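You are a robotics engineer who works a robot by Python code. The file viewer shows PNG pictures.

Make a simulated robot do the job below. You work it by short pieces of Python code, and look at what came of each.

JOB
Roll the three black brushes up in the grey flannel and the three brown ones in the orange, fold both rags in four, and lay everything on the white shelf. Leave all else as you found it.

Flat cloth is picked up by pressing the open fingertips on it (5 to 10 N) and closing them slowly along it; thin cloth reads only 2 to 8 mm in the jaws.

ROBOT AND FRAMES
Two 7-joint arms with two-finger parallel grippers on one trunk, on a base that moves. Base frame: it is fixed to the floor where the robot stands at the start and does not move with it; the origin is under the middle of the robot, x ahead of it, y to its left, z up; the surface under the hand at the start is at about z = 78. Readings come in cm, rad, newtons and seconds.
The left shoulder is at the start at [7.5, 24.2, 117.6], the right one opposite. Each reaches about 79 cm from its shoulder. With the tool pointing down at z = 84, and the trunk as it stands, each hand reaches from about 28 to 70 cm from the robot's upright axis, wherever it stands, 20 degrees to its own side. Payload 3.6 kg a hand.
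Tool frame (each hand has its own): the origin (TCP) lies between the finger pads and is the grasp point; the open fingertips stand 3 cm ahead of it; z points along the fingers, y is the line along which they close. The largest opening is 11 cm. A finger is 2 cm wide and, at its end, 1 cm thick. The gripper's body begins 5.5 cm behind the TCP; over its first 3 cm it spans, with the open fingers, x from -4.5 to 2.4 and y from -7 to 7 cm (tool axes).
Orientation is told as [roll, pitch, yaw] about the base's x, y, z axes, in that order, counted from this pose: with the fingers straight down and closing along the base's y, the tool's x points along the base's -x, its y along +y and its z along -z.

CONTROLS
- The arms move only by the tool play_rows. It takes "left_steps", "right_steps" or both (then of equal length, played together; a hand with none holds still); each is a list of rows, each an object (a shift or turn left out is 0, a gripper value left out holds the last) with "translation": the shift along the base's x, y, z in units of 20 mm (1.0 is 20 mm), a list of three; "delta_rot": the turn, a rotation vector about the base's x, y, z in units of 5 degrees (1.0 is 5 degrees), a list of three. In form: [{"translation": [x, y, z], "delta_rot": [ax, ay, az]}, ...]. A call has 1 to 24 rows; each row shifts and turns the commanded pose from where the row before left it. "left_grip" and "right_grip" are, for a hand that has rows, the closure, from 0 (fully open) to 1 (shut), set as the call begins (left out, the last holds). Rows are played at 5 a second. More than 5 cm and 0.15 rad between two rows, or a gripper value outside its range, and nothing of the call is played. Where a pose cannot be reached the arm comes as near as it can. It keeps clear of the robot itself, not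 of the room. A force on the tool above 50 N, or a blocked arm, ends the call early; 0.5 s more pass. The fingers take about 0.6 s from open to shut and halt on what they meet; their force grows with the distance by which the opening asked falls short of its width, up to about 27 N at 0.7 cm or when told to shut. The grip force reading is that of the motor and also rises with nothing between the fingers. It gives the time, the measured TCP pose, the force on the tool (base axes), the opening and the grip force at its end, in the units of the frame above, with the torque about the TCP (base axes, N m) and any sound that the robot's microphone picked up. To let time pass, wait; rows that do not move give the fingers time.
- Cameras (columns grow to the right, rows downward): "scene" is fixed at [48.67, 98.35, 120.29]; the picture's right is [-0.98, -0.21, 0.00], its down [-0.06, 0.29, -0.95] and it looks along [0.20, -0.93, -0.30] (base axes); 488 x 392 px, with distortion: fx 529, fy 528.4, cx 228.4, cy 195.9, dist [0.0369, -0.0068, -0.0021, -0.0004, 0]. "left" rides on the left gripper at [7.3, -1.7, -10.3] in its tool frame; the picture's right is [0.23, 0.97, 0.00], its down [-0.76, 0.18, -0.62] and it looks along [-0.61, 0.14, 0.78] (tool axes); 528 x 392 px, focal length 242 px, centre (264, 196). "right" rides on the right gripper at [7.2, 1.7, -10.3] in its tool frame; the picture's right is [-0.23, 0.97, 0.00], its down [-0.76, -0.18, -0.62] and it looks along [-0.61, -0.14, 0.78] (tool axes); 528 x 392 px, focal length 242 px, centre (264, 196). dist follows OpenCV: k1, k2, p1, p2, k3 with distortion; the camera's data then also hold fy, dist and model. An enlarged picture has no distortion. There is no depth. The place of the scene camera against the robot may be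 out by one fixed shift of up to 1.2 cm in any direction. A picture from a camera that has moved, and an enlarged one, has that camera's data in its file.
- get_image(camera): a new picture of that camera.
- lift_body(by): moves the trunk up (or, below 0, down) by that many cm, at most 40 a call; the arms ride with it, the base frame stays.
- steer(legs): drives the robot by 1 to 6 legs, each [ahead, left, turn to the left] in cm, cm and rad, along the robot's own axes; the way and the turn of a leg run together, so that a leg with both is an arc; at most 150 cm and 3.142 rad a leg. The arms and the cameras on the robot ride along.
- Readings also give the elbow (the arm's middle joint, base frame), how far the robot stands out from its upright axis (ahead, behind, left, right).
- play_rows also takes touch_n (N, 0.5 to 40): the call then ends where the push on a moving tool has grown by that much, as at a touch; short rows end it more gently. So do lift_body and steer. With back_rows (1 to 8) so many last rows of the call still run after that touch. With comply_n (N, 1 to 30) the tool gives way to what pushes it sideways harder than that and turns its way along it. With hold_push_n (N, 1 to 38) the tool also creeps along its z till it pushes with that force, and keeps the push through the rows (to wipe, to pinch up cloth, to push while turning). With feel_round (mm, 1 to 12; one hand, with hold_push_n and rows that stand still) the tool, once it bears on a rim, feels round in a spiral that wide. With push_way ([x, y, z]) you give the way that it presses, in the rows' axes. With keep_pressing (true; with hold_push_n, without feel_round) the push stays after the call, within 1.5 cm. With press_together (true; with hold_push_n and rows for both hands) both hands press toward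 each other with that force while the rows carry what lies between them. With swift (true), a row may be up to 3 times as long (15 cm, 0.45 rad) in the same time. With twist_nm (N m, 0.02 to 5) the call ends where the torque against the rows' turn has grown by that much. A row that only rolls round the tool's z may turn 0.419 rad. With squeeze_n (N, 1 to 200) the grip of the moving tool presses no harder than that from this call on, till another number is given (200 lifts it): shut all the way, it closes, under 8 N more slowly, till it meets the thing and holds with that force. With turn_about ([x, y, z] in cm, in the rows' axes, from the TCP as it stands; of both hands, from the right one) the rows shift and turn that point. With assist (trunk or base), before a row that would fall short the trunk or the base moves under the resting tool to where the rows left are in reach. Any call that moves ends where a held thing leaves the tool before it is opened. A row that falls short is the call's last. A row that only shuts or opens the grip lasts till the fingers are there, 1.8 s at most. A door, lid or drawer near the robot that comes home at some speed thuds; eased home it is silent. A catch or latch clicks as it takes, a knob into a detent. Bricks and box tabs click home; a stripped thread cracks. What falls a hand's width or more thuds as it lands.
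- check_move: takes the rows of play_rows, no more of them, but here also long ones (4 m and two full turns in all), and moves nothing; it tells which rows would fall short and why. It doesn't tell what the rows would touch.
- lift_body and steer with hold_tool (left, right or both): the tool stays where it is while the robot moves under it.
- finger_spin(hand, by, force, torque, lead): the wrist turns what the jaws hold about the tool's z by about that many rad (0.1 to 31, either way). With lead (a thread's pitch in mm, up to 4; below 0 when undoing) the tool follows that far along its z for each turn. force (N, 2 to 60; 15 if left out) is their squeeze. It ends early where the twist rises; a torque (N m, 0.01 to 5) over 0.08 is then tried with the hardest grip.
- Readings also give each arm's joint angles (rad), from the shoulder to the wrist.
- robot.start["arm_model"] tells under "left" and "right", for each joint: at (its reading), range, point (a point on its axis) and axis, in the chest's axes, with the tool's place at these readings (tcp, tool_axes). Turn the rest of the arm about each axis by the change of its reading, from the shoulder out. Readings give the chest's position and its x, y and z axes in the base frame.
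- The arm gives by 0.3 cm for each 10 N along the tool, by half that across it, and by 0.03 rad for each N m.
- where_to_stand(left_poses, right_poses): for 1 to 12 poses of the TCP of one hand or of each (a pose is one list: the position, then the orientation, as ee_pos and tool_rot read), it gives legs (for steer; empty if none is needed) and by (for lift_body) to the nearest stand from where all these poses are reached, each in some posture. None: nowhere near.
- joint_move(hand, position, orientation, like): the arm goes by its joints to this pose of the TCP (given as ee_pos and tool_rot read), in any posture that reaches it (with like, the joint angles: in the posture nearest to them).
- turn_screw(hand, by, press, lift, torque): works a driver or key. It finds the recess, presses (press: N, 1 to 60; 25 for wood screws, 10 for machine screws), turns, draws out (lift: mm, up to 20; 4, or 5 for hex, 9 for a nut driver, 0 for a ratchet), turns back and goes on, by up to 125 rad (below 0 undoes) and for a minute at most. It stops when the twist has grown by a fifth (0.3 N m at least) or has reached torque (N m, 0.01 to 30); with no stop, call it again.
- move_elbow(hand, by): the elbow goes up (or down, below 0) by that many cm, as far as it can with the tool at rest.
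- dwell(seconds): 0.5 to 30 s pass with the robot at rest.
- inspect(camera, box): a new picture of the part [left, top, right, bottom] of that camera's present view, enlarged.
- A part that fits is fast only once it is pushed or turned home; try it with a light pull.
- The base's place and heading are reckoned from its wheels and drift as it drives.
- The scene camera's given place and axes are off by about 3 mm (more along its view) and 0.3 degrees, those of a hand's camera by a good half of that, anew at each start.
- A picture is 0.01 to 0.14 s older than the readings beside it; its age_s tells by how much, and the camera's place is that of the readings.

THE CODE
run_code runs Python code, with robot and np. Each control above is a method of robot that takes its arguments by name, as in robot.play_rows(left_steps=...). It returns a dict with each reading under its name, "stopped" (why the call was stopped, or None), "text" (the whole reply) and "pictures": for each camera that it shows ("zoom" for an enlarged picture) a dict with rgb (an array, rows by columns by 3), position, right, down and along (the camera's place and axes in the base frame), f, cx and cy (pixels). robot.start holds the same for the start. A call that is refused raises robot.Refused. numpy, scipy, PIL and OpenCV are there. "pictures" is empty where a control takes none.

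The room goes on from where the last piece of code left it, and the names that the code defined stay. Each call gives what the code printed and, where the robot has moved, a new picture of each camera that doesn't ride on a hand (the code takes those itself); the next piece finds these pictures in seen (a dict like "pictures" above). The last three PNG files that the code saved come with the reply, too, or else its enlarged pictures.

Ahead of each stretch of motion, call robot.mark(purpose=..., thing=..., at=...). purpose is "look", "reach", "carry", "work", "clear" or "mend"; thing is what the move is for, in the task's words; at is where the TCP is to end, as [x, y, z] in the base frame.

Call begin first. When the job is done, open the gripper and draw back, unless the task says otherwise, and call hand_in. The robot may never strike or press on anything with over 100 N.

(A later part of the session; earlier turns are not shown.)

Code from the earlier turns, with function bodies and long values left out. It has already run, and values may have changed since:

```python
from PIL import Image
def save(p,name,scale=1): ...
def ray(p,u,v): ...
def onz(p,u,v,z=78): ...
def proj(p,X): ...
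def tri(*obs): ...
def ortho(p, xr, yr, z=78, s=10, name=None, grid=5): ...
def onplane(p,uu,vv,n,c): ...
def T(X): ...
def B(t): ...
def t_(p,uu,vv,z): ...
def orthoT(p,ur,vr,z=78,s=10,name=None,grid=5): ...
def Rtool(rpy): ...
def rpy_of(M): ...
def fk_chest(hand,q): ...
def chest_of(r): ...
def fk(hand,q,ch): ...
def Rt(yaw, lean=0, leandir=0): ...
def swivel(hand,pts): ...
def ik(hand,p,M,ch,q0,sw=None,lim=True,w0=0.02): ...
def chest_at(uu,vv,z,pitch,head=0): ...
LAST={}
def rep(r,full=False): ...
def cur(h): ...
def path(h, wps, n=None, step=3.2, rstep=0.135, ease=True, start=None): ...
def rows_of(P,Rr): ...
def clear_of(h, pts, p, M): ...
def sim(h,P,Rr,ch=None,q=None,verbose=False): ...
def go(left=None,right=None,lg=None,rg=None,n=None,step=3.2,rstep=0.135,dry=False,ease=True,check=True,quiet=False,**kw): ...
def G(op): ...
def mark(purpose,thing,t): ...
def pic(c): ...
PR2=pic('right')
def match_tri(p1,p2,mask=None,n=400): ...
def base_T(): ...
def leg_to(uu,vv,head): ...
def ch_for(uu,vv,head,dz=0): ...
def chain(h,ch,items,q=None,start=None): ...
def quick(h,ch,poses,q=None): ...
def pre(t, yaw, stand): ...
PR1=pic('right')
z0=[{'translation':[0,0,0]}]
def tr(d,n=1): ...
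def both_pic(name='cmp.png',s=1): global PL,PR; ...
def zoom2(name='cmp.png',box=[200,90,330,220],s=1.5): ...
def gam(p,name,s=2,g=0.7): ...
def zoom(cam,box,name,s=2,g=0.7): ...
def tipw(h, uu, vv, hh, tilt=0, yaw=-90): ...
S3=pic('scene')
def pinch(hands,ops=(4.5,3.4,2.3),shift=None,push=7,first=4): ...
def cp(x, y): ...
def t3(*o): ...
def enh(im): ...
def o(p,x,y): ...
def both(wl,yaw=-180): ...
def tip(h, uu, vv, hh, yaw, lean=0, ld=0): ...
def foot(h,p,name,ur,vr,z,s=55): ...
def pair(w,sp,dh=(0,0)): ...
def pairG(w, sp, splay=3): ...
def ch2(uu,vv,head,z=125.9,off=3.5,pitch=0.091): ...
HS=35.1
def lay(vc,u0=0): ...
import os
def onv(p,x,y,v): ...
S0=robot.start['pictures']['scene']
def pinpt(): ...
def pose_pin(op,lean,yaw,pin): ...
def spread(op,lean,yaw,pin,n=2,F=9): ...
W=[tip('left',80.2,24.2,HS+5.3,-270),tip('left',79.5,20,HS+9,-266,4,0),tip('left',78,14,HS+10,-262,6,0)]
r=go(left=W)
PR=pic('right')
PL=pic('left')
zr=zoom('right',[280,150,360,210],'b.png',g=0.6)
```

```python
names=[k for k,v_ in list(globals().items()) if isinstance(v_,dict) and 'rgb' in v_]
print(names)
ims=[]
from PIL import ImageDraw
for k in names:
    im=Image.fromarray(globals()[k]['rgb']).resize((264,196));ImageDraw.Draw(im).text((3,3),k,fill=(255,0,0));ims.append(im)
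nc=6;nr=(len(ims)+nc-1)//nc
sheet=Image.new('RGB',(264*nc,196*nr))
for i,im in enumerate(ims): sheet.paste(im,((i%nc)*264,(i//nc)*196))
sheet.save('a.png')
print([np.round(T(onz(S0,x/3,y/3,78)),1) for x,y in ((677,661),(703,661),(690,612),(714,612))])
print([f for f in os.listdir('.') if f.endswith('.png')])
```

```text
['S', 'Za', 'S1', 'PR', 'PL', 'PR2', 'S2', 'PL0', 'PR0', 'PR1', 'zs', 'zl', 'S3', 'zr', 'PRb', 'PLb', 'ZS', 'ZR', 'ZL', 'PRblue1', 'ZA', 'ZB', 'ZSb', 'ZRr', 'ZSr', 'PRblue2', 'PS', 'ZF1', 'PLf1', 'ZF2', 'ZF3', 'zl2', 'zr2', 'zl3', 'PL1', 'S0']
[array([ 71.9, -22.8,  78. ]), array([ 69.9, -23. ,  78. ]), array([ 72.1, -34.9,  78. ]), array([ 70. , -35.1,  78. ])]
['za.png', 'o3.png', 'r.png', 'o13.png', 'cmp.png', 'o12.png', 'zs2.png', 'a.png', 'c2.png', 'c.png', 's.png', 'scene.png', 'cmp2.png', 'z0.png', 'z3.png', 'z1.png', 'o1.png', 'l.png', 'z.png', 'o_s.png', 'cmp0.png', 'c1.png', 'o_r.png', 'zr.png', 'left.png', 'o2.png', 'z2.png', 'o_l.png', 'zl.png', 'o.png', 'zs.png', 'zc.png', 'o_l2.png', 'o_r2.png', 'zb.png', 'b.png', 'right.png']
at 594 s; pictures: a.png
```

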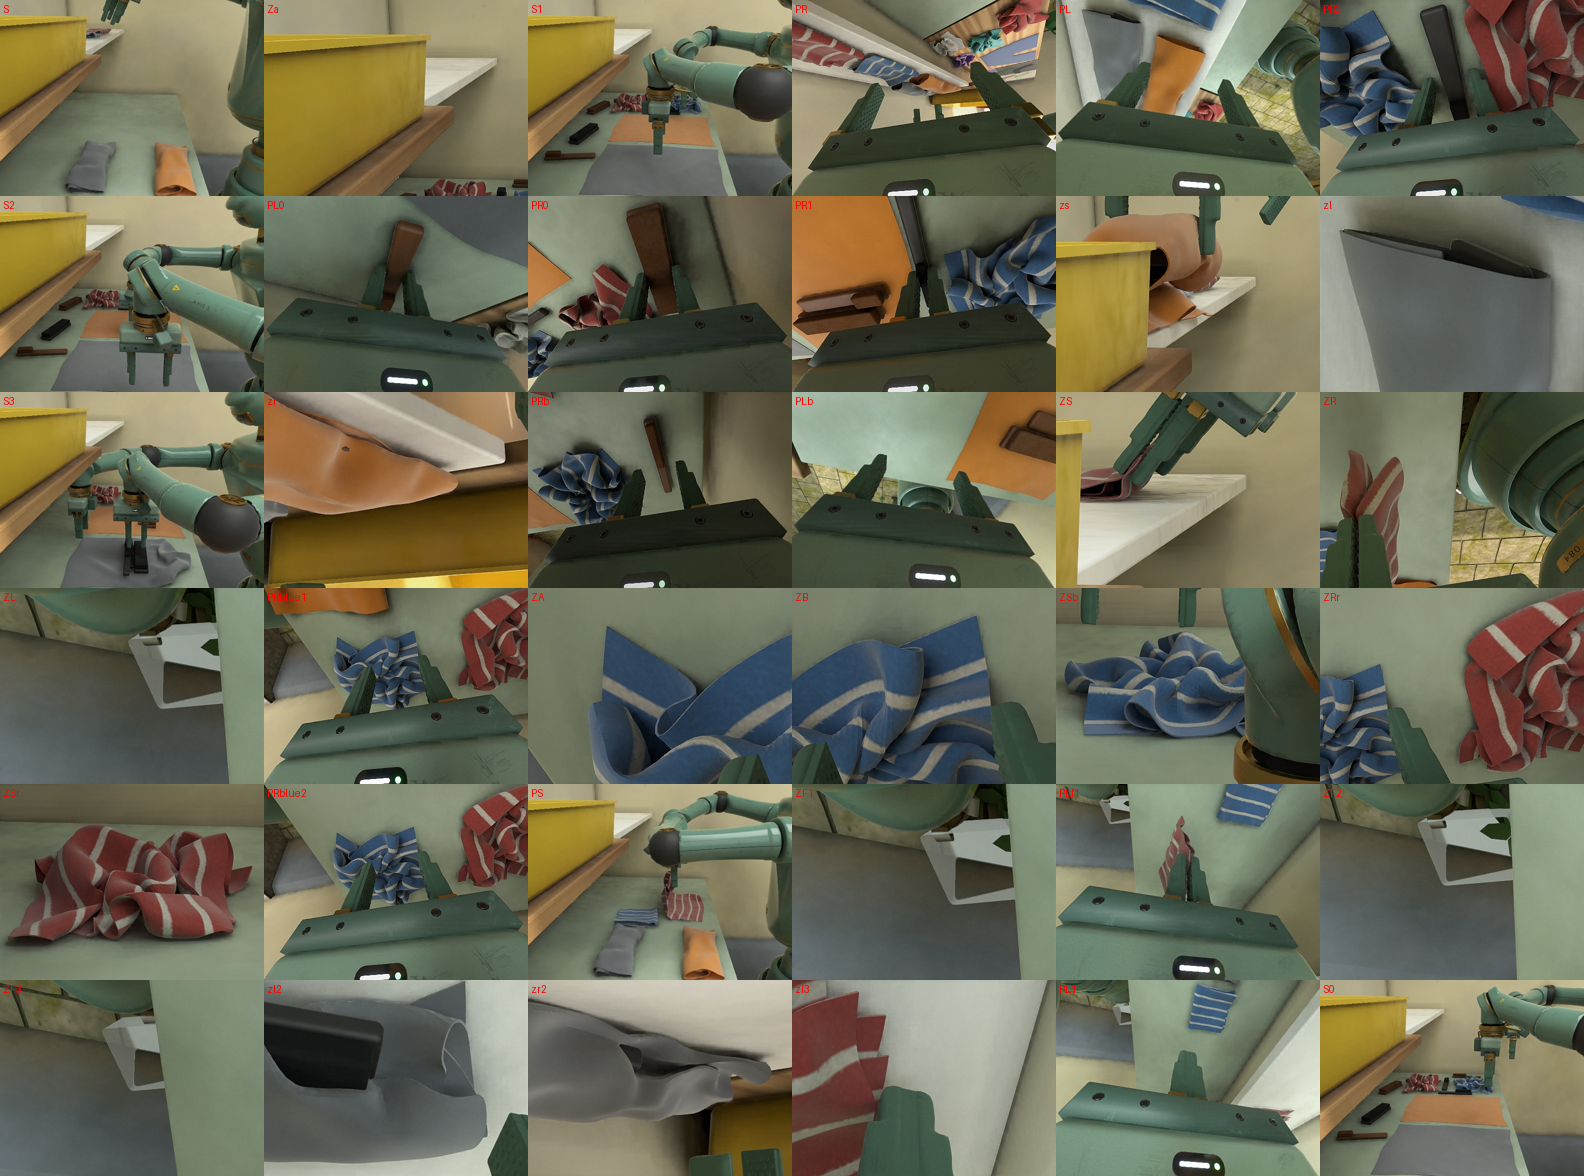

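```python
a=Image.fromarray(S3['rgb']).crop((180,270,320,380)).resize((980,770),Image.LANCZOS)
a=Image.fromarray((255*(np.array(a)/255)**0.6).astype(np.uint8));a.save('a.png')
Image.fromarray(np.hstack([(255*(p['rgb']/255)**0.55).astype(np.uint8) for p in (PR2,PR1)])).resize((1584,588),Image.LANCZOS).save('b.png')
a=Image.fromarray(S0['rgb']).crop((60,180,310,330)).resize((1500,900),Image.LANCZOS)
Image.fromarray((255*(np.array(a)/255)**0.6).astype(np.uint8)).save('c.png')
```

```text
at 594 s; pictures: a.png, b.png, c.png
```

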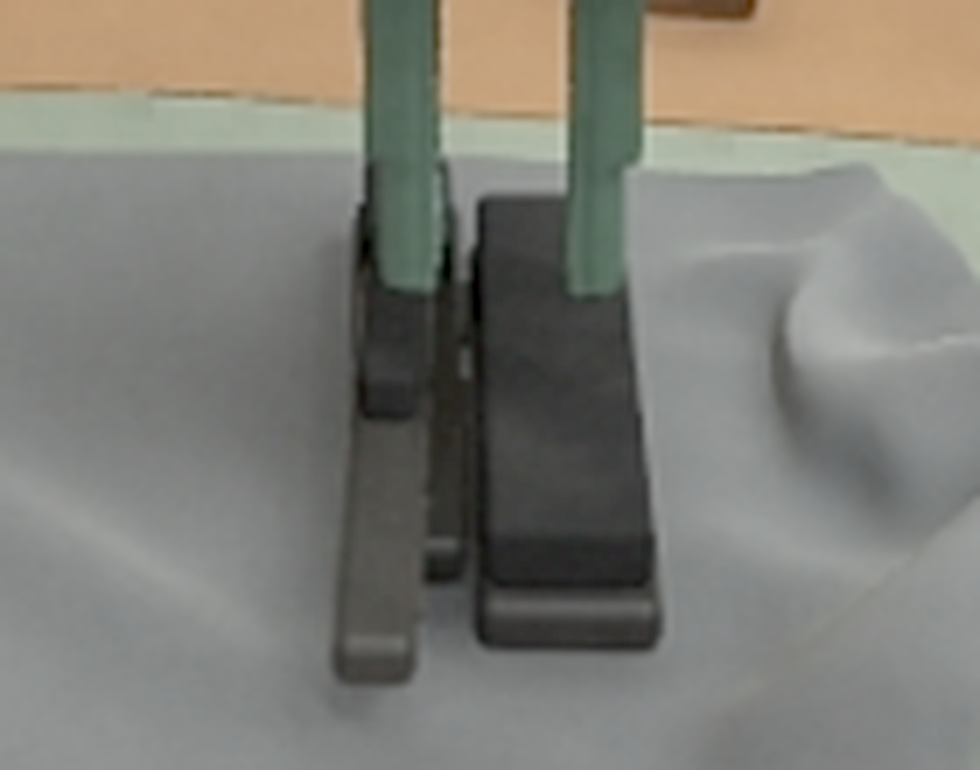

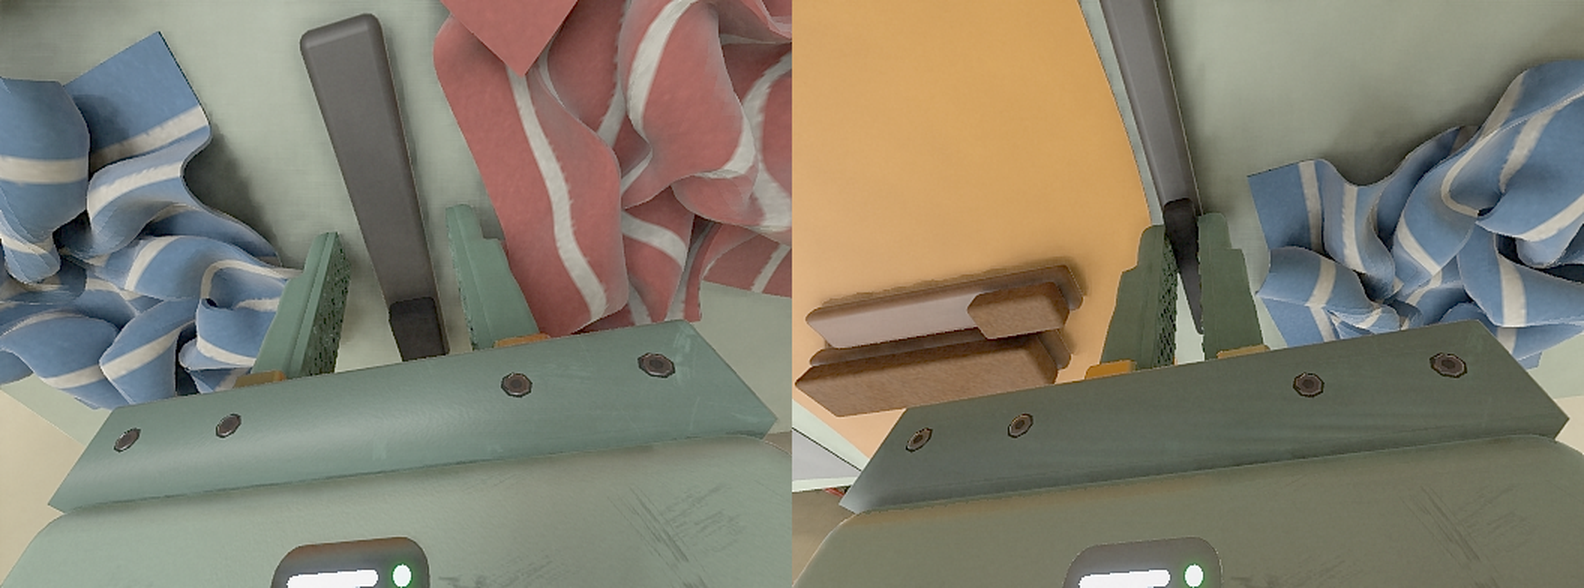

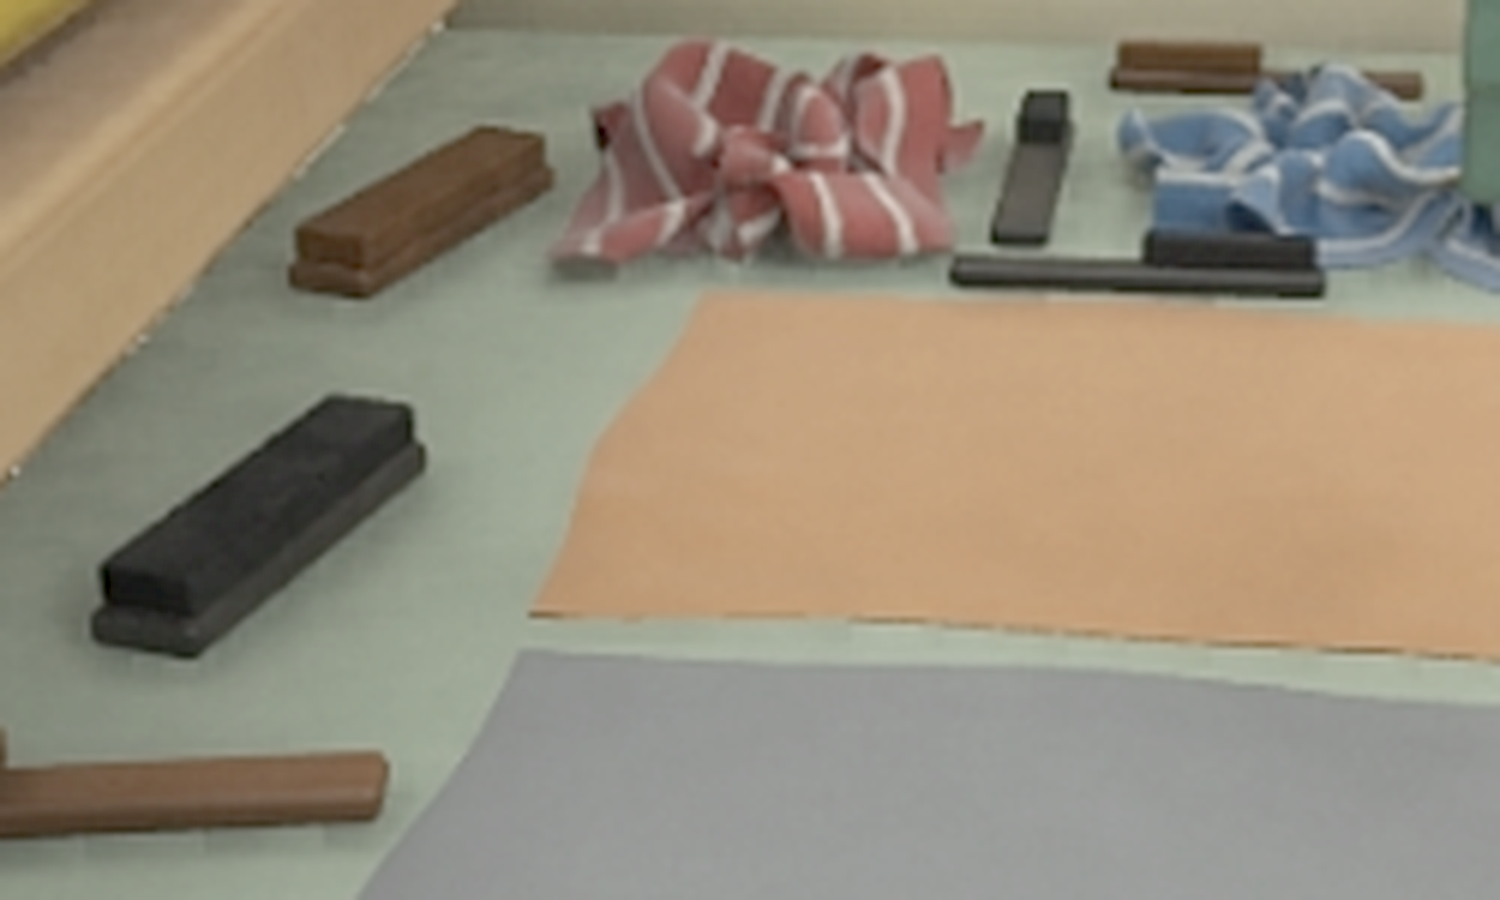

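```python
W=[tip('left',70,16,HS+9.5,-256,8,0),tip('left',63,20,HS+6,-250,8,0)]
mark('clear','white shelf',W[-1][0])
r=go(left=W,lg=0.0)
both_pic(s=1.5)
zr=zoom('right',[0,20,360,230],'b.png')
```

```text
t 596.2 stopped: None
  left T [ 62.53  20.09 122.66] rot [ -8.02   2.81 110.04] F [-0.4, -0.1, 0.1] op 10.98 gf 0.0 elb [ 57.78  48.11 134.5 ] q [ 2.08  0.94 -1.46  2.21  2.68 -2.22 -2.01]
  right T [ 62.24  -6.15 123.09] rot [-10.71 -42.8   67.01] F [-0.2, -0.8, 0.5] op 11.02 gf 0.1 elb [ 42.27 -39.08 123.11] q [ 1.5   0.62 -0.99  2.1  -2.12  1.57  2.76]
  base [20.56, 10.46, -0.145] chest [ 25.28   7.45 125.88] pitch 0.091 out [50.0, 30.0, 54.0, 48.0]
   left joints allow a turn about the tool's z of : [1.222, -5.76]
at 596 s; pictures: scene, cmp.png, b.png
```

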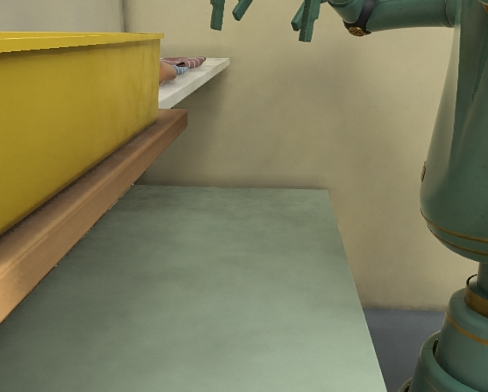

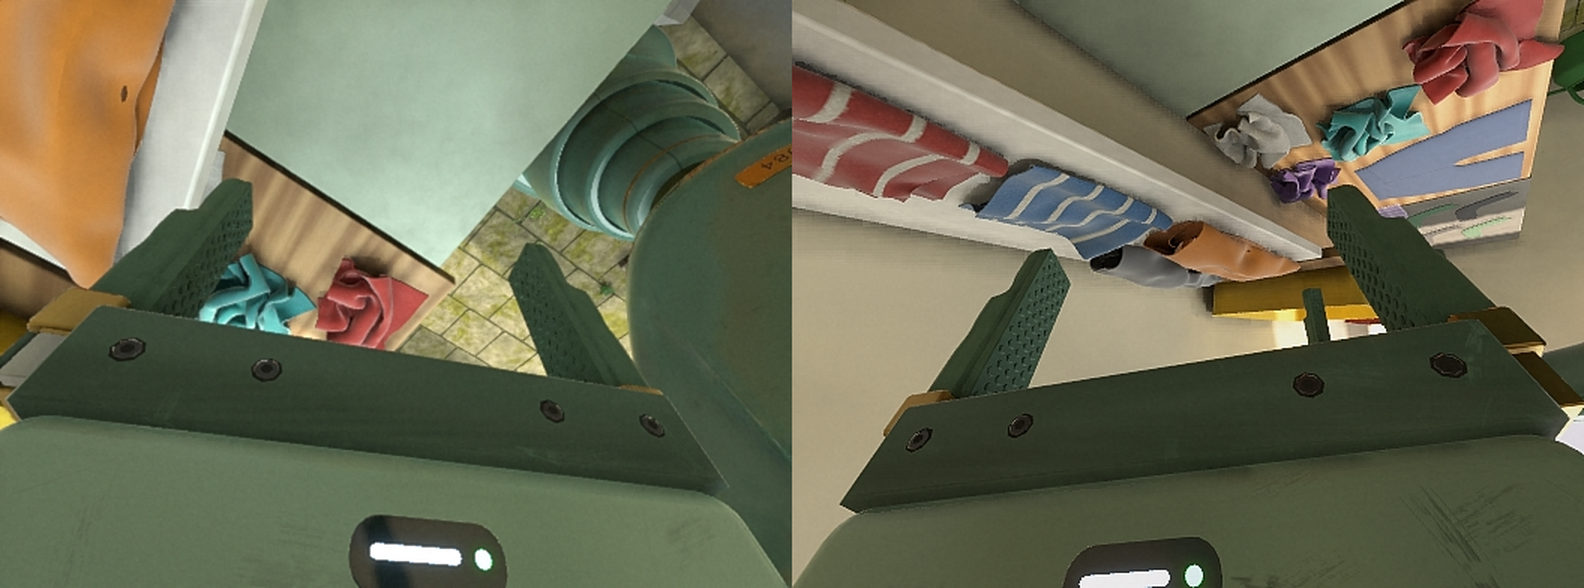

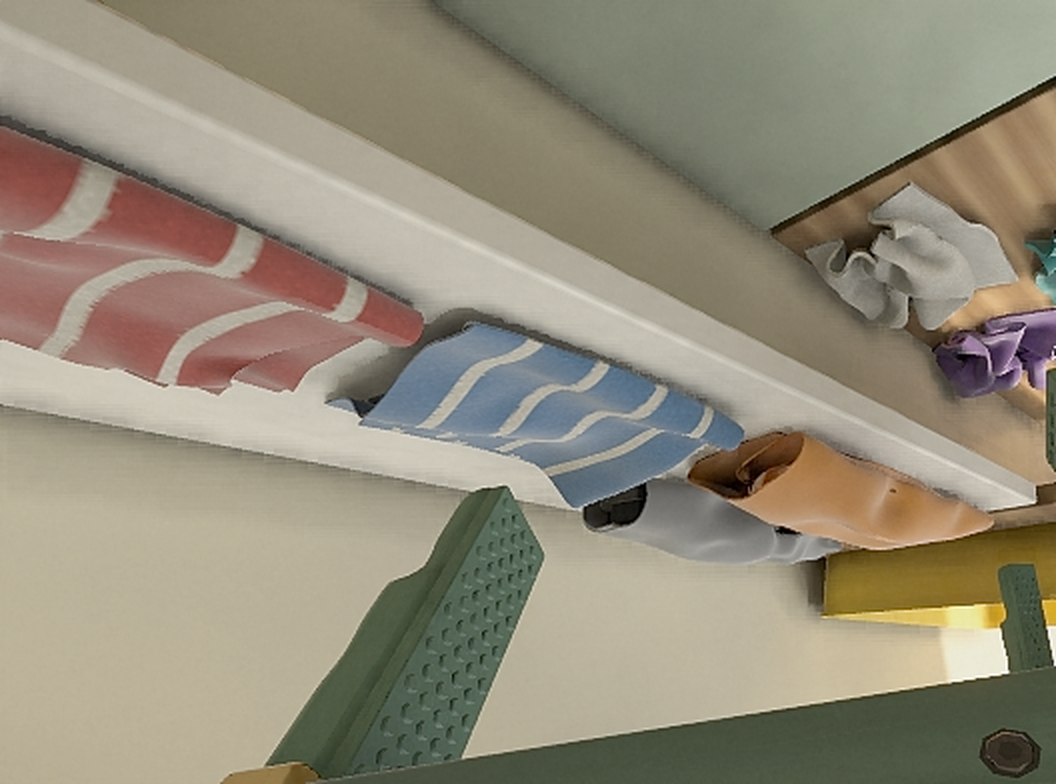

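```python
PL=pic('left')
orthoT(PL,(70,90),(22,46),114.0,40,'a.png',2)
zl=zoom('left',[0,100,130,230],'b.png',g=0.7)
```

```text
at 596 s; pictures: a.png, b.png
```

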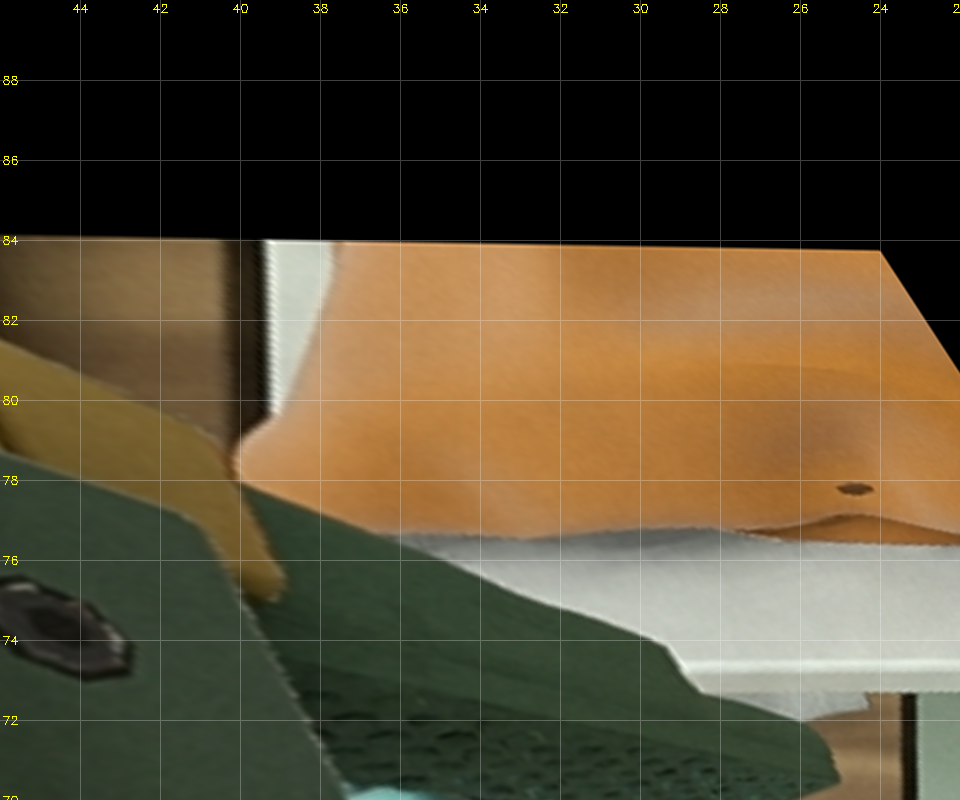

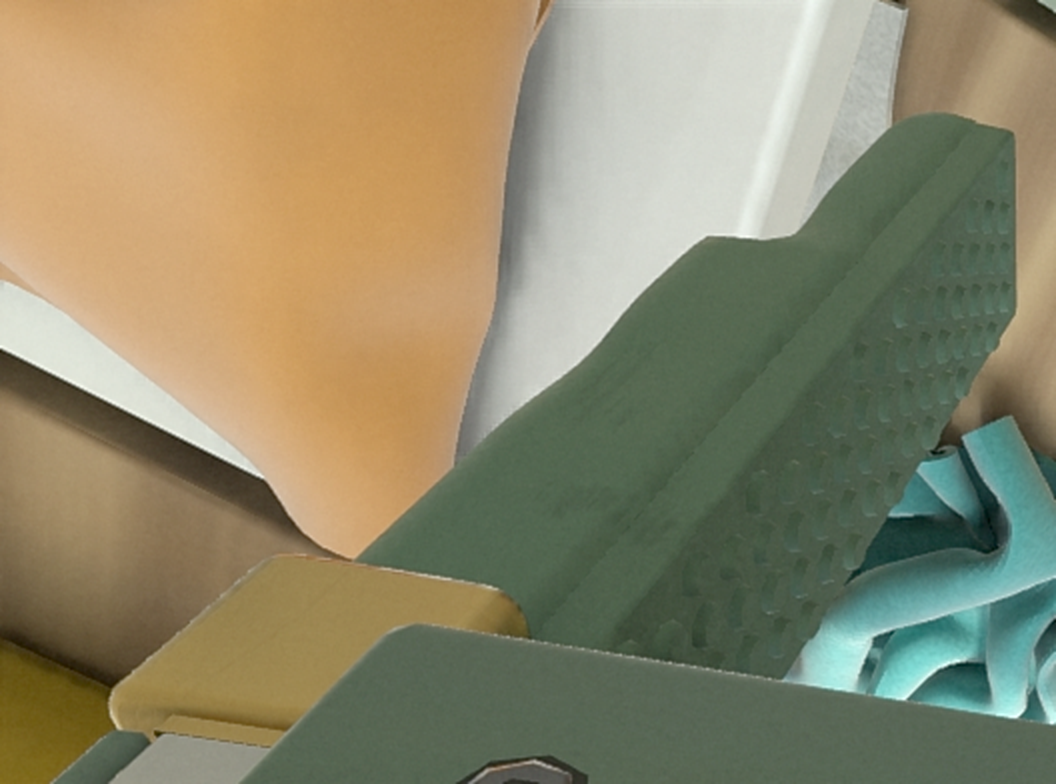

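Request:
hand_in()

```text
Handed in.
```

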